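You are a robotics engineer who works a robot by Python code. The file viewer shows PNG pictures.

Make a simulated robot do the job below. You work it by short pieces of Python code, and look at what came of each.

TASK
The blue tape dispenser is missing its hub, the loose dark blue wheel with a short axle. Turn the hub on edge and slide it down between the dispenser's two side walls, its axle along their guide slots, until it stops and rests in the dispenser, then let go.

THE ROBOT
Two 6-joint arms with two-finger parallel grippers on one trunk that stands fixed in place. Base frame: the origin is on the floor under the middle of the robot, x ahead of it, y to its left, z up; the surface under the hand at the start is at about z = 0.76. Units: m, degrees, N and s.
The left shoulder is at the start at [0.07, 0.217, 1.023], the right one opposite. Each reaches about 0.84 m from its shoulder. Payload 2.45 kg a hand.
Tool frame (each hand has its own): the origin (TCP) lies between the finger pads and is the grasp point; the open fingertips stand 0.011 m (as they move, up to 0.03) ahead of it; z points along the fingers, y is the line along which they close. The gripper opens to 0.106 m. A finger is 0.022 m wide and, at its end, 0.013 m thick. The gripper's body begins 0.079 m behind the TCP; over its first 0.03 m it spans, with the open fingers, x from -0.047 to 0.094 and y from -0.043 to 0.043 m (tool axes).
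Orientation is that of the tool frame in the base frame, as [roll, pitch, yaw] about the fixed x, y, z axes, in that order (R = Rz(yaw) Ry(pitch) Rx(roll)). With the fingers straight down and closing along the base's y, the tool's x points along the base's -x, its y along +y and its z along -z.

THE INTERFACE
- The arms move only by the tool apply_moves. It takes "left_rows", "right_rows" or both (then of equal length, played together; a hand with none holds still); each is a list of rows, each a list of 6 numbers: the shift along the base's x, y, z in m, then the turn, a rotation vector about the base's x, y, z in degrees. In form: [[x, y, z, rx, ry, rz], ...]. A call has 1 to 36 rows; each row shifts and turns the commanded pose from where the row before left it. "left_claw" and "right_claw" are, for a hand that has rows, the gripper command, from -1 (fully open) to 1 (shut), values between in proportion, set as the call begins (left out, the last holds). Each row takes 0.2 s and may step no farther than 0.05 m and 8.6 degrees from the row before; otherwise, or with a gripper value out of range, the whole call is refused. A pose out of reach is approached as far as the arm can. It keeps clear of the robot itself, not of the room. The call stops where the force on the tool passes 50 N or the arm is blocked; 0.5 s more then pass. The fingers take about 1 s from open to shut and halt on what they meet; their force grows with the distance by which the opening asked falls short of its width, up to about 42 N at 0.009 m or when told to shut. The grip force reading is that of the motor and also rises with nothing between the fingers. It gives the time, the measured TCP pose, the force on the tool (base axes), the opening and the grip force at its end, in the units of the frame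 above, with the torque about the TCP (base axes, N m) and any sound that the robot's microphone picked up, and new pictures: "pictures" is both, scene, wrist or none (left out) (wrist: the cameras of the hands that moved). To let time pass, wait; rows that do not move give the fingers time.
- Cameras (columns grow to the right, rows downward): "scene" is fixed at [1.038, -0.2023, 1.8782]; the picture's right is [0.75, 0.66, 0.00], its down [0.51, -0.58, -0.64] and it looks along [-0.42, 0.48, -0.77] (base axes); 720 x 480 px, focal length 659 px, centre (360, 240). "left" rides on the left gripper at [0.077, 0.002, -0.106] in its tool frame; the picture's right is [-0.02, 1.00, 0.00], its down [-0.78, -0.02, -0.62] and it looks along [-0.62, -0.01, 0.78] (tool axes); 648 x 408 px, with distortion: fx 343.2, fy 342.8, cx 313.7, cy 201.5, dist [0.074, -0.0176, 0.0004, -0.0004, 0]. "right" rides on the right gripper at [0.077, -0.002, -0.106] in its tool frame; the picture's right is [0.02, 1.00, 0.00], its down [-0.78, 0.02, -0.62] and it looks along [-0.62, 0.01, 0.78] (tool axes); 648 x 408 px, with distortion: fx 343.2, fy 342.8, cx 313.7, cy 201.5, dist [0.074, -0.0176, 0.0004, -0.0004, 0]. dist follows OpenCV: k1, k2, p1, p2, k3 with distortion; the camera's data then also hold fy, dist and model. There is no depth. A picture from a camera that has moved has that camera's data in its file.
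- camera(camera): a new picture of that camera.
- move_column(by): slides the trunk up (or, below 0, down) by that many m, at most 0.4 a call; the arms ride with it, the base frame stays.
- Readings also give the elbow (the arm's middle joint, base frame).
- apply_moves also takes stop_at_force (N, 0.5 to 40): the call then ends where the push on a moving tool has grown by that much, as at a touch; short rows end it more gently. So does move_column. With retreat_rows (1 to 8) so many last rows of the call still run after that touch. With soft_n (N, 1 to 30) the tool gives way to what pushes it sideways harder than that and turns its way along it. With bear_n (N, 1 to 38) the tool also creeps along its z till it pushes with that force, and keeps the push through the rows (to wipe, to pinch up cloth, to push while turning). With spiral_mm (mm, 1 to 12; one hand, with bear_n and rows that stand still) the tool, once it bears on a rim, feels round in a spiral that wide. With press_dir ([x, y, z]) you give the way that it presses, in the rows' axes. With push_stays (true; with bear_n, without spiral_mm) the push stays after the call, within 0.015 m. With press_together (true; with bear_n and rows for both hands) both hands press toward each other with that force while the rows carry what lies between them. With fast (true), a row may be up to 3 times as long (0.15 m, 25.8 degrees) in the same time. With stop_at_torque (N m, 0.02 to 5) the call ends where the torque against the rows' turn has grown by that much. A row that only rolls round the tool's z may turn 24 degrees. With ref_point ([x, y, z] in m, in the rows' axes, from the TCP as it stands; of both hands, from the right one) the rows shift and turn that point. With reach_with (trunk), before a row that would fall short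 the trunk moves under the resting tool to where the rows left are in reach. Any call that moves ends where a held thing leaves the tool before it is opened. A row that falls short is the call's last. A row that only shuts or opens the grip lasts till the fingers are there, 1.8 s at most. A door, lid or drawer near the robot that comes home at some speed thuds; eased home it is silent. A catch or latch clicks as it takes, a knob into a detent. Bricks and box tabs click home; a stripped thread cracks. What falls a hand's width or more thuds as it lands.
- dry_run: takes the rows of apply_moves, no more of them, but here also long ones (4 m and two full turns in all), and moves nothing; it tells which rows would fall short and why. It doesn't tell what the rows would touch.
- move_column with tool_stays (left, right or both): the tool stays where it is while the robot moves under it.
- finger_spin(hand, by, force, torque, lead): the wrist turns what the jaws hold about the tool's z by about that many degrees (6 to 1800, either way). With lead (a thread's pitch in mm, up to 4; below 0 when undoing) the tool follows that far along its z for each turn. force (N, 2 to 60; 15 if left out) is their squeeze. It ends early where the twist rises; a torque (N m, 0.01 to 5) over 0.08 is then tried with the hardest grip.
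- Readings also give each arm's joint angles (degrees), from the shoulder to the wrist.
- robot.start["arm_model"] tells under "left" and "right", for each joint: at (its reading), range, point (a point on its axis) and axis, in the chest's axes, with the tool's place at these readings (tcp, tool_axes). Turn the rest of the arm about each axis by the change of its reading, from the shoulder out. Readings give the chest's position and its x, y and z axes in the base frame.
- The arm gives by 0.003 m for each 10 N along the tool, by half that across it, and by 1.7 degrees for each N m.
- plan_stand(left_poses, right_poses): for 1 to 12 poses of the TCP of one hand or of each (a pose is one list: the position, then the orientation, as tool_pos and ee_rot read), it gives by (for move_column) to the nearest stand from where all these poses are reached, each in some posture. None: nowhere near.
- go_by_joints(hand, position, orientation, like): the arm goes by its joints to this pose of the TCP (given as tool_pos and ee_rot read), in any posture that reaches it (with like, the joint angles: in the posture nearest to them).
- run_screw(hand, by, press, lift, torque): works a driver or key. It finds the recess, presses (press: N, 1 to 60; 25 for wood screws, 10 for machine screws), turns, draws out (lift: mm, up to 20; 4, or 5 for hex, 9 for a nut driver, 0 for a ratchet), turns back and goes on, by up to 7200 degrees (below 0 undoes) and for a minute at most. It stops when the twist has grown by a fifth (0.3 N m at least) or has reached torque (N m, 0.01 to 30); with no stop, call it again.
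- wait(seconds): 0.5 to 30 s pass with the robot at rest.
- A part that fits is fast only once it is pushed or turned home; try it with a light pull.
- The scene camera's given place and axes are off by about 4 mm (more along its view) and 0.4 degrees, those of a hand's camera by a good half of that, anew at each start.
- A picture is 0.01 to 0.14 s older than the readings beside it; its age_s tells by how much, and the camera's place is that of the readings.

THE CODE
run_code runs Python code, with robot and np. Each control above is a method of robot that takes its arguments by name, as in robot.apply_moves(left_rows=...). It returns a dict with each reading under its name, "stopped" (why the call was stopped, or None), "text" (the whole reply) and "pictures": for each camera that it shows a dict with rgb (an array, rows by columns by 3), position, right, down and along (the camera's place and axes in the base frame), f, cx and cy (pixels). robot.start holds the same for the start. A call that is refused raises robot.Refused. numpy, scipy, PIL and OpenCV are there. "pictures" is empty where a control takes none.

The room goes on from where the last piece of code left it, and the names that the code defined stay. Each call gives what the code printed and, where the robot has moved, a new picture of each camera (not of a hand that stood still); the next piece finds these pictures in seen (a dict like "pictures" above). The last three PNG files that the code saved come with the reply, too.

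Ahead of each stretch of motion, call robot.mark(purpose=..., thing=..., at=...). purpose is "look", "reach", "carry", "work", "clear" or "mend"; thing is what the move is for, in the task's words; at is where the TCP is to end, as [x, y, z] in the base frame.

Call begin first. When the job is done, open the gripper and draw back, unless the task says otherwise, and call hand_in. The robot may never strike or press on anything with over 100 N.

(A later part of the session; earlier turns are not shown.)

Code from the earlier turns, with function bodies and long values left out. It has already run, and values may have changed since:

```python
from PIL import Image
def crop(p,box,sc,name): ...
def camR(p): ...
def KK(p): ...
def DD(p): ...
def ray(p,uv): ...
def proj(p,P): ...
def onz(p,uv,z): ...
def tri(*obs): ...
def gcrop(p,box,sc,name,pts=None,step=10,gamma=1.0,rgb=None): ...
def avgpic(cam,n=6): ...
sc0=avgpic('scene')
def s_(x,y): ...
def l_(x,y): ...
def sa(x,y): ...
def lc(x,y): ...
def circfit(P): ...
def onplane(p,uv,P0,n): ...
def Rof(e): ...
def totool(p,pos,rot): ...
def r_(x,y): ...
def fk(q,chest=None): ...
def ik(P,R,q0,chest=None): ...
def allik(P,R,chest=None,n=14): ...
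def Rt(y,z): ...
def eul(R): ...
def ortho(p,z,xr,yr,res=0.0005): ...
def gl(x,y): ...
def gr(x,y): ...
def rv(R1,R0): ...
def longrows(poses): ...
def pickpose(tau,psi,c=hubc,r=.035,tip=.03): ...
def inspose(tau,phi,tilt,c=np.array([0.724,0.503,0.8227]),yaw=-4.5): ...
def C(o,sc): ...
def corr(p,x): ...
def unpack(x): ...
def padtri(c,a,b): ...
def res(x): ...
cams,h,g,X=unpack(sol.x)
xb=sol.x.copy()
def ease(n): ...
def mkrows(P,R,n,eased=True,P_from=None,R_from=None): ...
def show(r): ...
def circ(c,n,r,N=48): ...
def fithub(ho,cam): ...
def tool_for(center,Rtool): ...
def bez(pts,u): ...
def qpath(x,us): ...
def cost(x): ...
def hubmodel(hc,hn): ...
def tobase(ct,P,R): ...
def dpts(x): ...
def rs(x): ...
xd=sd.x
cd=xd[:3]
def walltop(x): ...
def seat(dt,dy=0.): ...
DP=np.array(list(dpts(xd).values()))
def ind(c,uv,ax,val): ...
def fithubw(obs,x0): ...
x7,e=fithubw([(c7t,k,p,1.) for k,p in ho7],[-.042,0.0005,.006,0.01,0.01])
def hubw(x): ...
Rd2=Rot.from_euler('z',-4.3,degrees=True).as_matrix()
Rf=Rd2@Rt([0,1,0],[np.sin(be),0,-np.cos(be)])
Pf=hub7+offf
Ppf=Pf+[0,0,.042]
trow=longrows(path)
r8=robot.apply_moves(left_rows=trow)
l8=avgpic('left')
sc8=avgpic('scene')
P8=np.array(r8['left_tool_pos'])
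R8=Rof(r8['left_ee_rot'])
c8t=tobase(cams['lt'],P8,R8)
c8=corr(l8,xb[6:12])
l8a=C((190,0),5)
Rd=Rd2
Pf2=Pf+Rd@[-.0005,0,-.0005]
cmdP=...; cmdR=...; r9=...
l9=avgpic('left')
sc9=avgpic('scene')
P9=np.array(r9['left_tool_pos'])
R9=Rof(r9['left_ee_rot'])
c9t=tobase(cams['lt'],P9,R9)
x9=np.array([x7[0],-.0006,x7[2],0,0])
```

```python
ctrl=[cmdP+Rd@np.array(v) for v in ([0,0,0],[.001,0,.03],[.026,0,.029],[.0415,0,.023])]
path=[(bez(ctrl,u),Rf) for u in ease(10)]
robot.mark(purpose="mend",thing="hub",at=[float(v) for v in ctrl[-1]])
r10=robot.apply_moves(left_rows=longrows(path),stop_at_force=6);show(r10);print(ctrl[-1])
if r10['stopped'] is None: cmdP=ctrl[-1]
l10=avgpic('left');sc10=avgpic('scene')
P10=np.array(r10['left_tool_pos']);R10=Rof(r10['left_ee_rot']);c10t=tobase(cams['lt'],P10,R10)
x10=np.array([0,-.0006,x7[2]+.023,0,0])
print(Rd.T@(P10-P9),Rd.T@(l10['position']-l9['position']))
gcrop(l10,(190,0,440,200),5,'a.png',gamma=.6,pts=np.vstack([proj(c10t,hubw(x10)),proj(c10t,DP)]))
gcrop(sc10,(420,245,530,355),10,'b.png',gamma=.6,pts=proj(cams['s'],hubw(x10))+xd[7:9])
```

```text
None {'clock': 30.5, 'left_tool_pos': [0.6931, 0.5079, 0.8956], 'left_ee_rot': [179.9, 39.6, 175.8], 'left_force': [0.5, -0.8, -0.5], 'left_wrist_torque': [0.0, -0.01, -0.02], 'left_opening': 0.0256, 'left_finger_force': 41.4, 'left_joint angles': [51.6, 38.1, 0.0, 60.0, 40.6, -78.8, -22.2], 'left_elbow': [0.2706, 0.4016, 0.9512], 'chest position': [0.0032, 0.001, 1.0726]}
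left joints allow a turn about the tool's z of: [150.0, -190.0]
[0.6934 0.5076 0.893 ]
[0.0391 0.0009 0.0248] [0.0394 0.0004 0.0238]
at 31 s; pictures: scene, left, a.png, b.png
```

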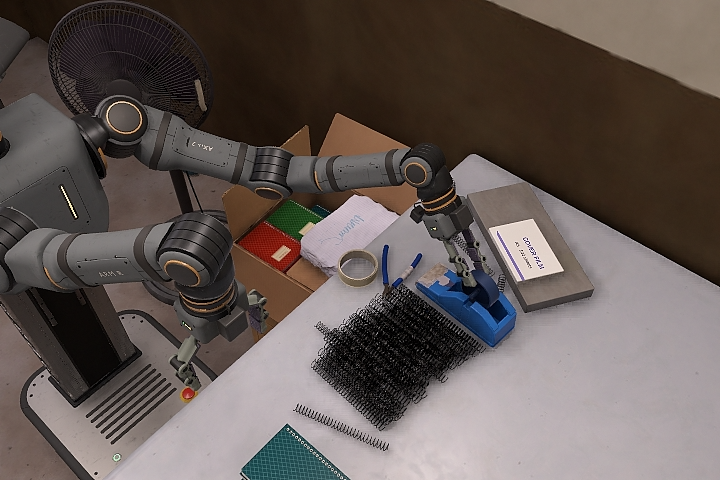

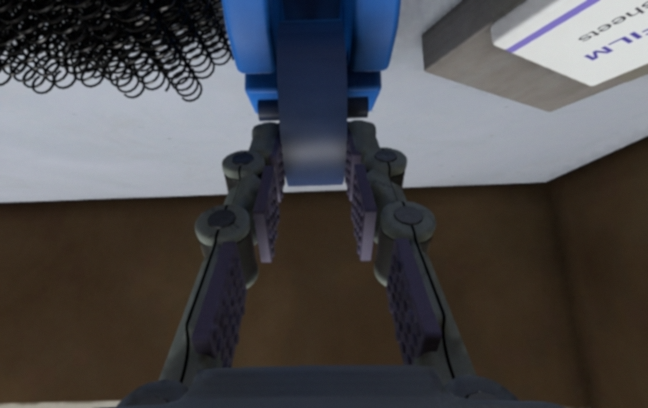

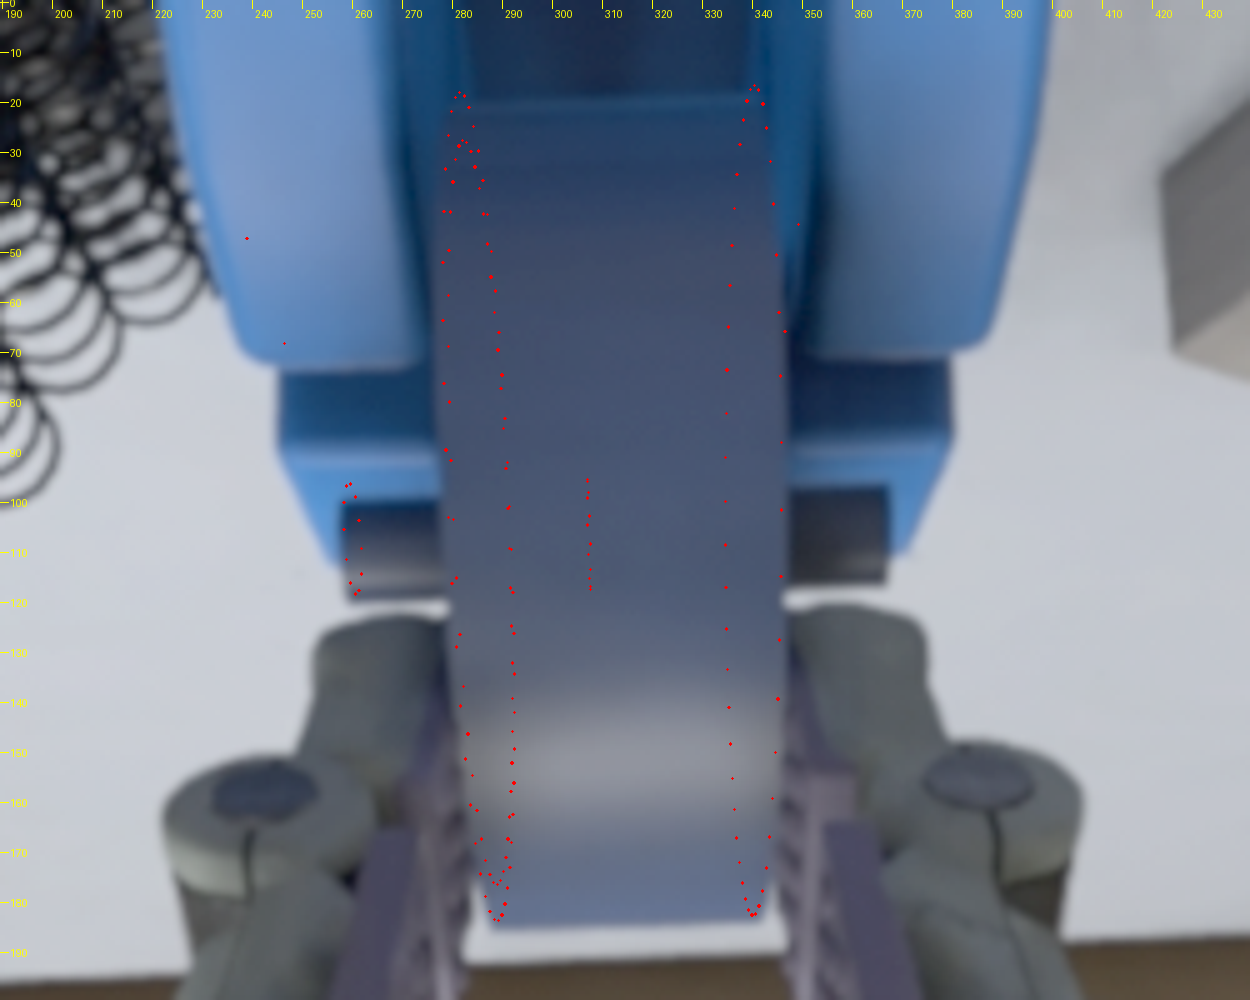

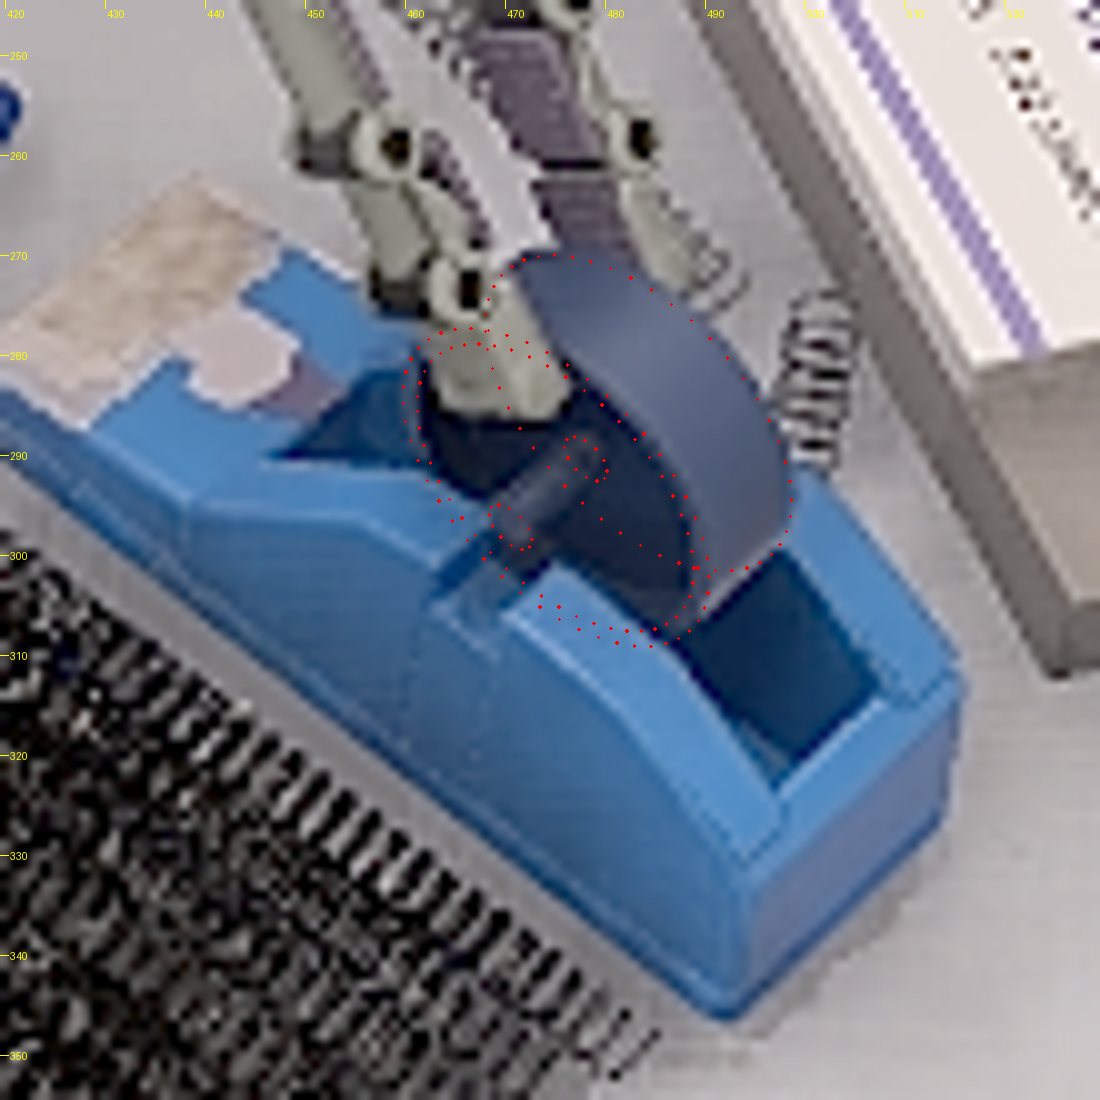

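```python
robot.mark(purpose="carry",thing="hub",at=[float(v) for v in cmdP+[0,0,-.0212]])
dz=[.003,.004,.004,.003,.002,.002,.0015,.001,.001,.001,.001,.001]
r11=robot.apply_moves(left_rows=[[0,0,-d,0,0,0] for d in dz],stop_at_force=3);show(r11)
l11=avgpic('left');sc11=avgpic('scene')
P11=np.array(r11['left_tool_pos']);R11=Rof(r11['left_ee_rot']);c11t=tobase(cams['lt'],P11,R11)
x11=np.array([0,-.0006,h[7],0,0])
print(Rd.T@(P11-P9),Rd.T@(l11['position']-l9['position']))
gcrop(l11,(190,0,440,200),5,'a.png',gamma=.6)
gcrop(sc11,(440,260,520,340),13,'b.png',gamma=.5,pts=proj(cams['s'],hubw(x11))+xd[7:9])
```

```text
None {'clock': 33.2, 'left_tool_pos': [0.6942, 0.5072, 0.8731], 'left_ee_rot': [179.6, 39.9, 175.6], 'left_force': [0.0, 1.3, 2.2], 'left_wrist_torque': [0.1, -0.12, 0.02], 'left_opening': 0.0256, 'left_finger_force': 42.4, 'left_joint angles': [48.7, 37.9, 0.0, 60.1, 41.3, -75.9, -22.5], 'left_elbow': [0.2618, 0.4009, 0.939], 'chest position': [0.0028, 0.0007, 1.0727]}
left joints allow a turn about the tool's z of: [150.0, -190.0]
[0.0403 0.0003 0.0023] [ 0.0413 -0.001   0.0013]
at 33 s; pictures: scene, left, a.png, b.png
```

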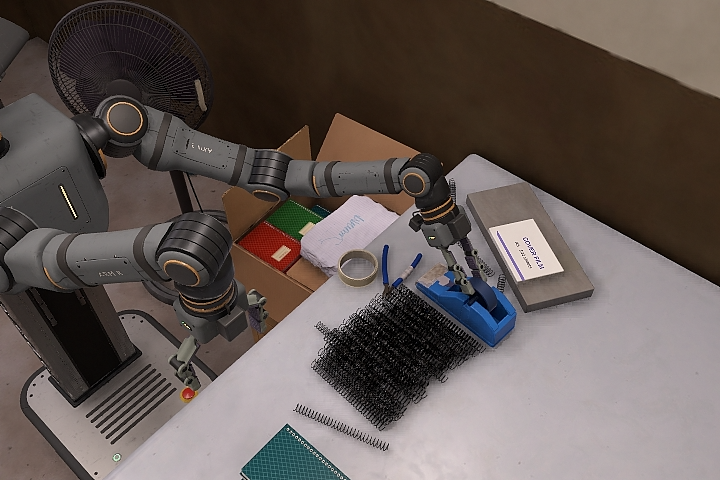

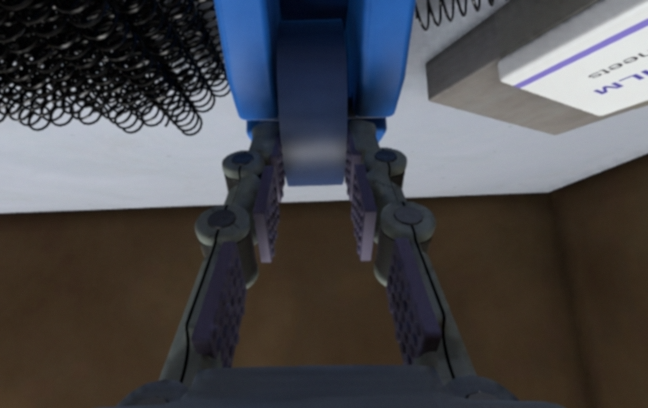

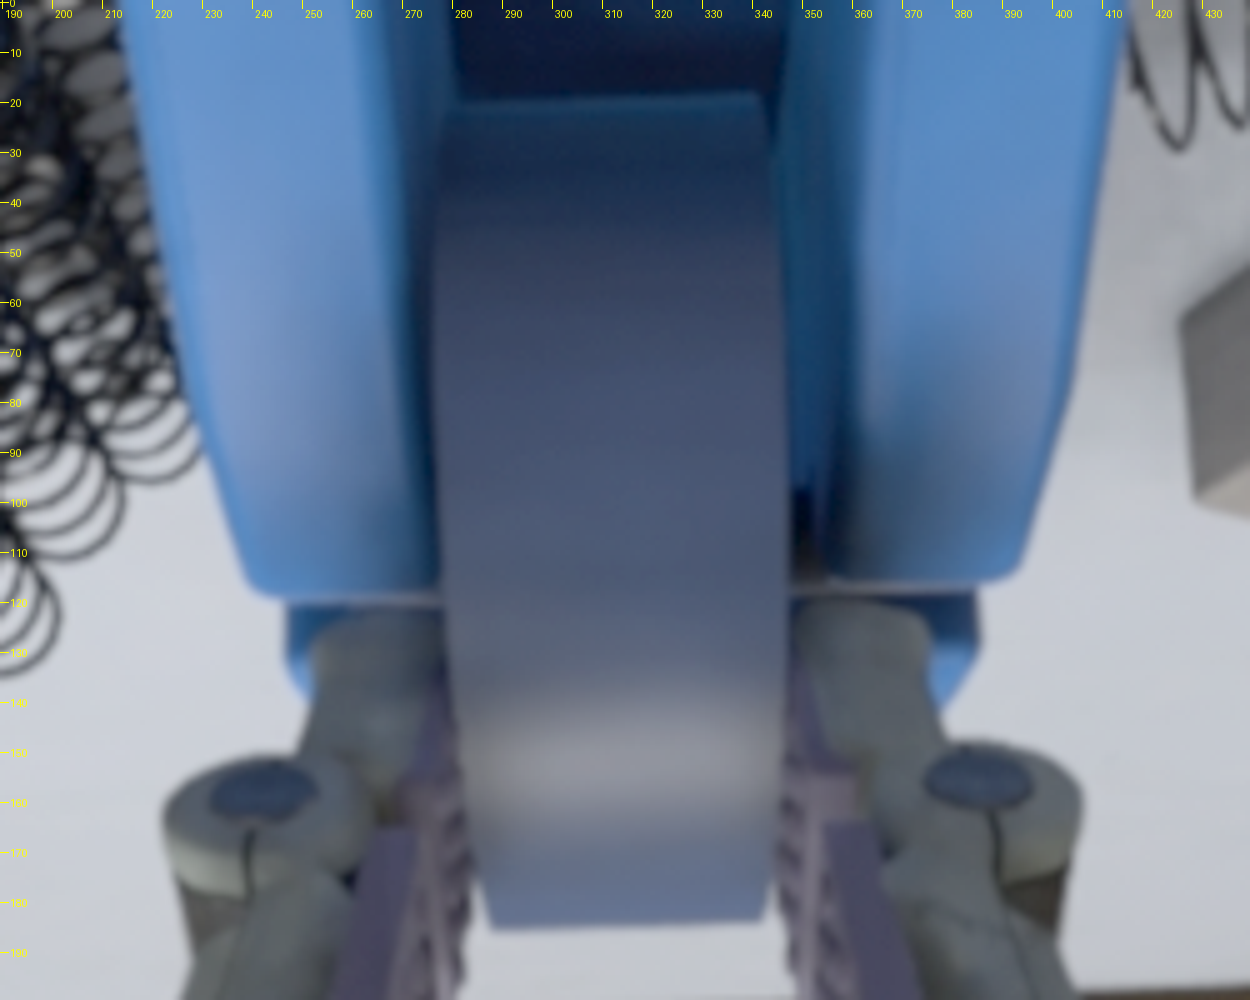

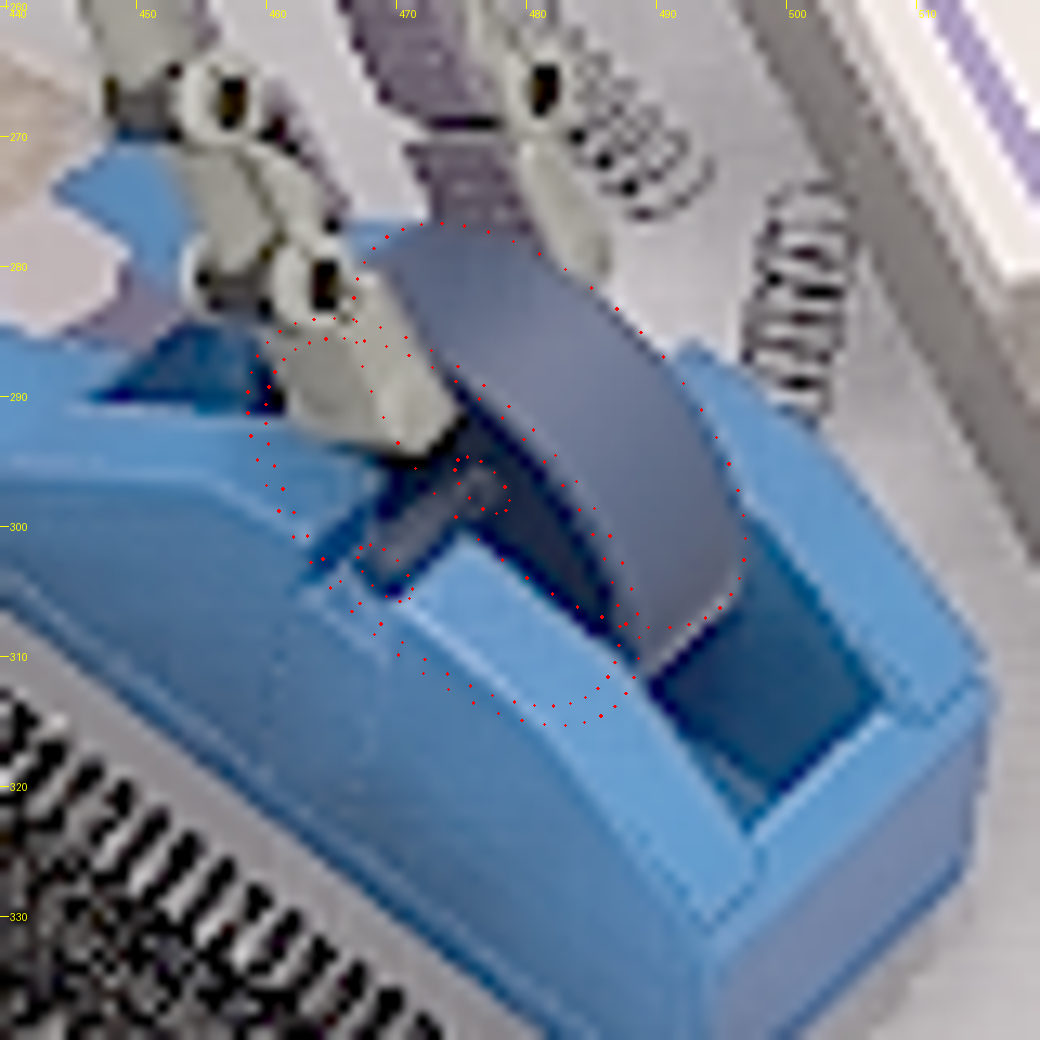

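```python
cmdP=cmdP+[0,0,-sum(dz)]
Pend=cmdP+Rd@[-.07,0,.10]
robot.mark(purpose="clear",thing="hub",at=[float(v) for v in Pend])
ctrl=[cmdP,cmdP+Rd@[-.012,0,.045],Pend]
rows=longrows([(bez(ctrl,u),Rf) for u in ease(8)])
print(robot.dry_run(left_rows=rows)['text'])
r12=robot.apply_moves(left_rows=[[0]*6],left_claw=0.0);show(r12)
if r12['left_opening']>.04:
    r13=robot.apply_moves(left_rows=rows,left_claw=-1);show(r13)
l13=avgpic('left');sc13=avgpic('scene')
gcrop(sc13,(440,260,520,340),13,'b.png',gamma=.5,pts=proj(cams['s'],hubw(x11))+xd[7:9])
Image.fromarray(np.hstack([sc0['rgb'][160:460,280:600],sc13['rgb'][160:460,280:600]])).resize((1280,600),Image.BICUBIC).save('c.png')
```

```text
every row is in reach
None {'clock': 34.0, 'left_tool_pos': [0.6928, 0.5051, 0.8701], 'left_ee_rot': [179.7, 39.8, 175.7], 'left_force': [0.6, -0.4, -0.2], 'left_mean force': [0.11, 0.35, 0.75], 'left_wrist_torque': [0.04, -0.01, 0.03], 'left_opening': 0.0527, 'left_finger_force': 0.1, 'left_joint angles': [48.4, 37.9, 0.0, 60.4, 41.4, -75.8, -22.4], 'left_elbow': [0.2653, 0.4001, 0.9402], 'chest position': [0.003, 0.0008, 1.0726]}
left joints allow a turn about the tool's z of: [150.0, -190.0]
None {'clock': 36.1, 'left_tool_pos': [0.6243, 0.5116, 0.9702], 'left_ee_rot': [179.8, 39.6, 175.6], 'left_force': [0.5, 0.1, 1.1], 'left_wrist_torque': [0.02, -0.01, 0.0], 'left_opening': 0.1059, 'left_finger_force': 0.1, 'left_joint angles': [44.6, 51.5, 0.0, 79.2, 53.7, -88.4, -11.8], 'left_elbow': [0.2198, 0.4515, 0.9578], 'chest position': [0.0025, 0.0011, 1.0726]}
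left joints allow a turn about the tool's z of: [160.0, -180.0]
at 36 s; pictures: scene, left, b.png, c.png
```

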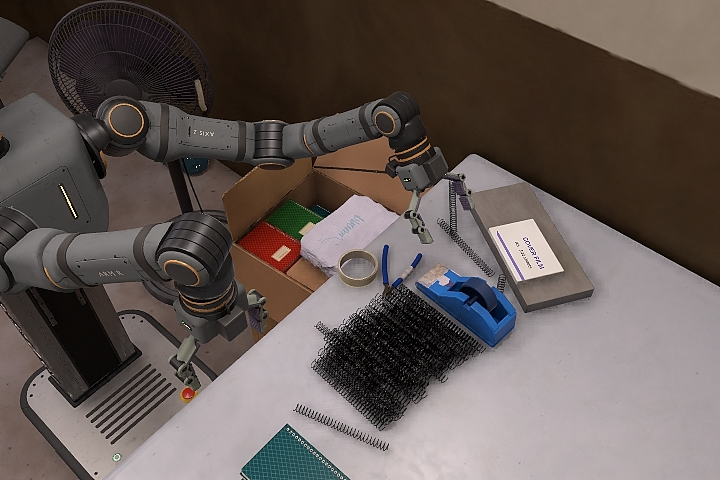

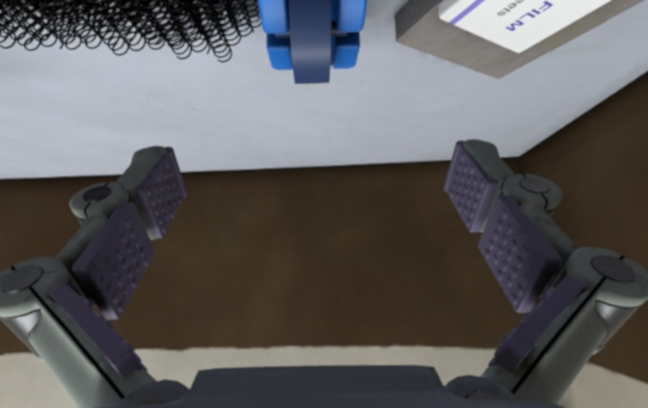

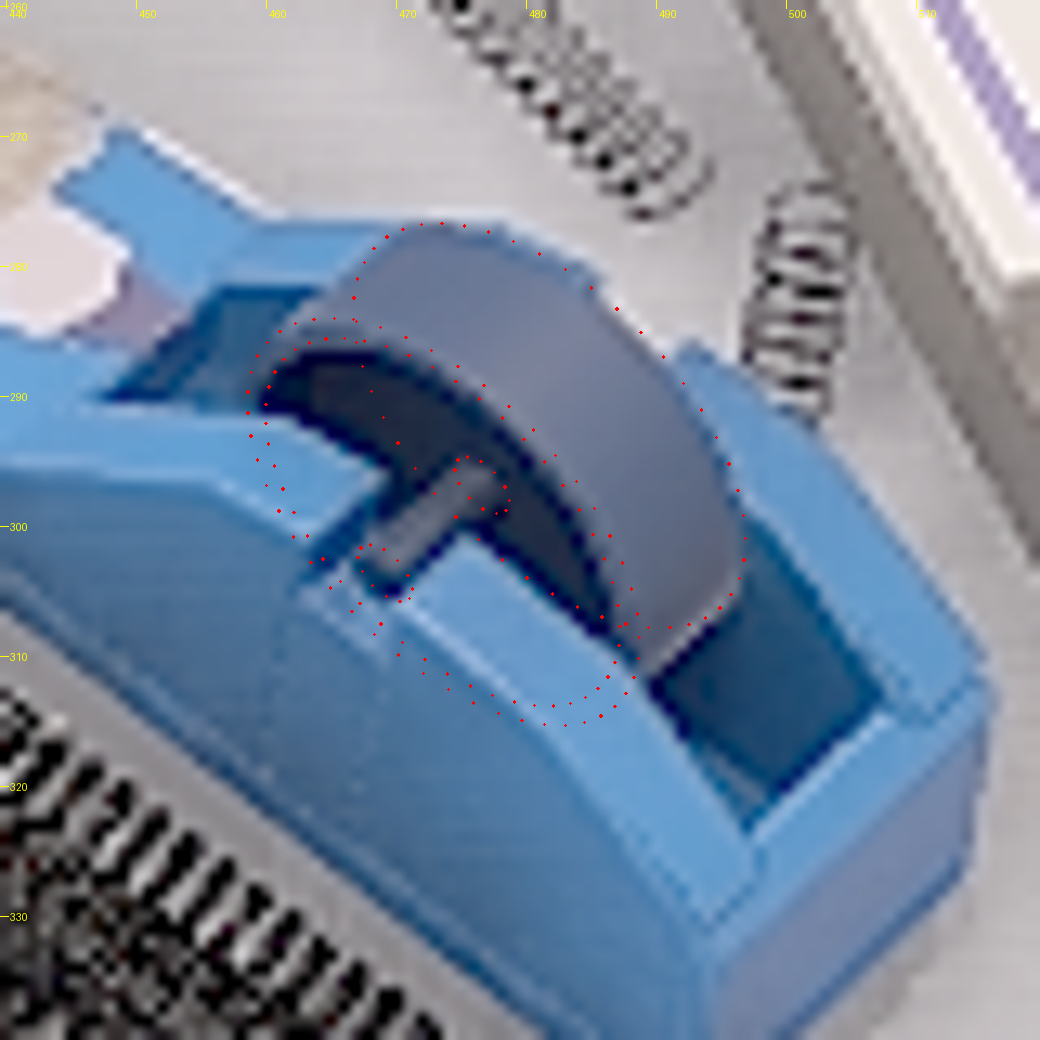

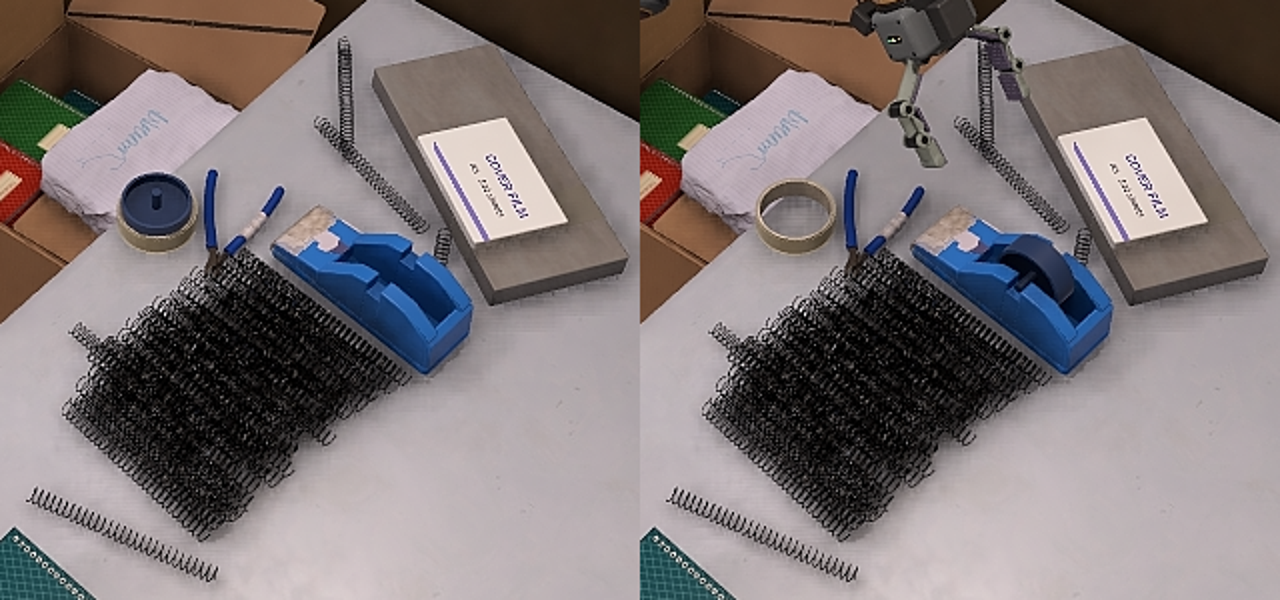

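Request:
hand_in()

```text
Handed in.
```

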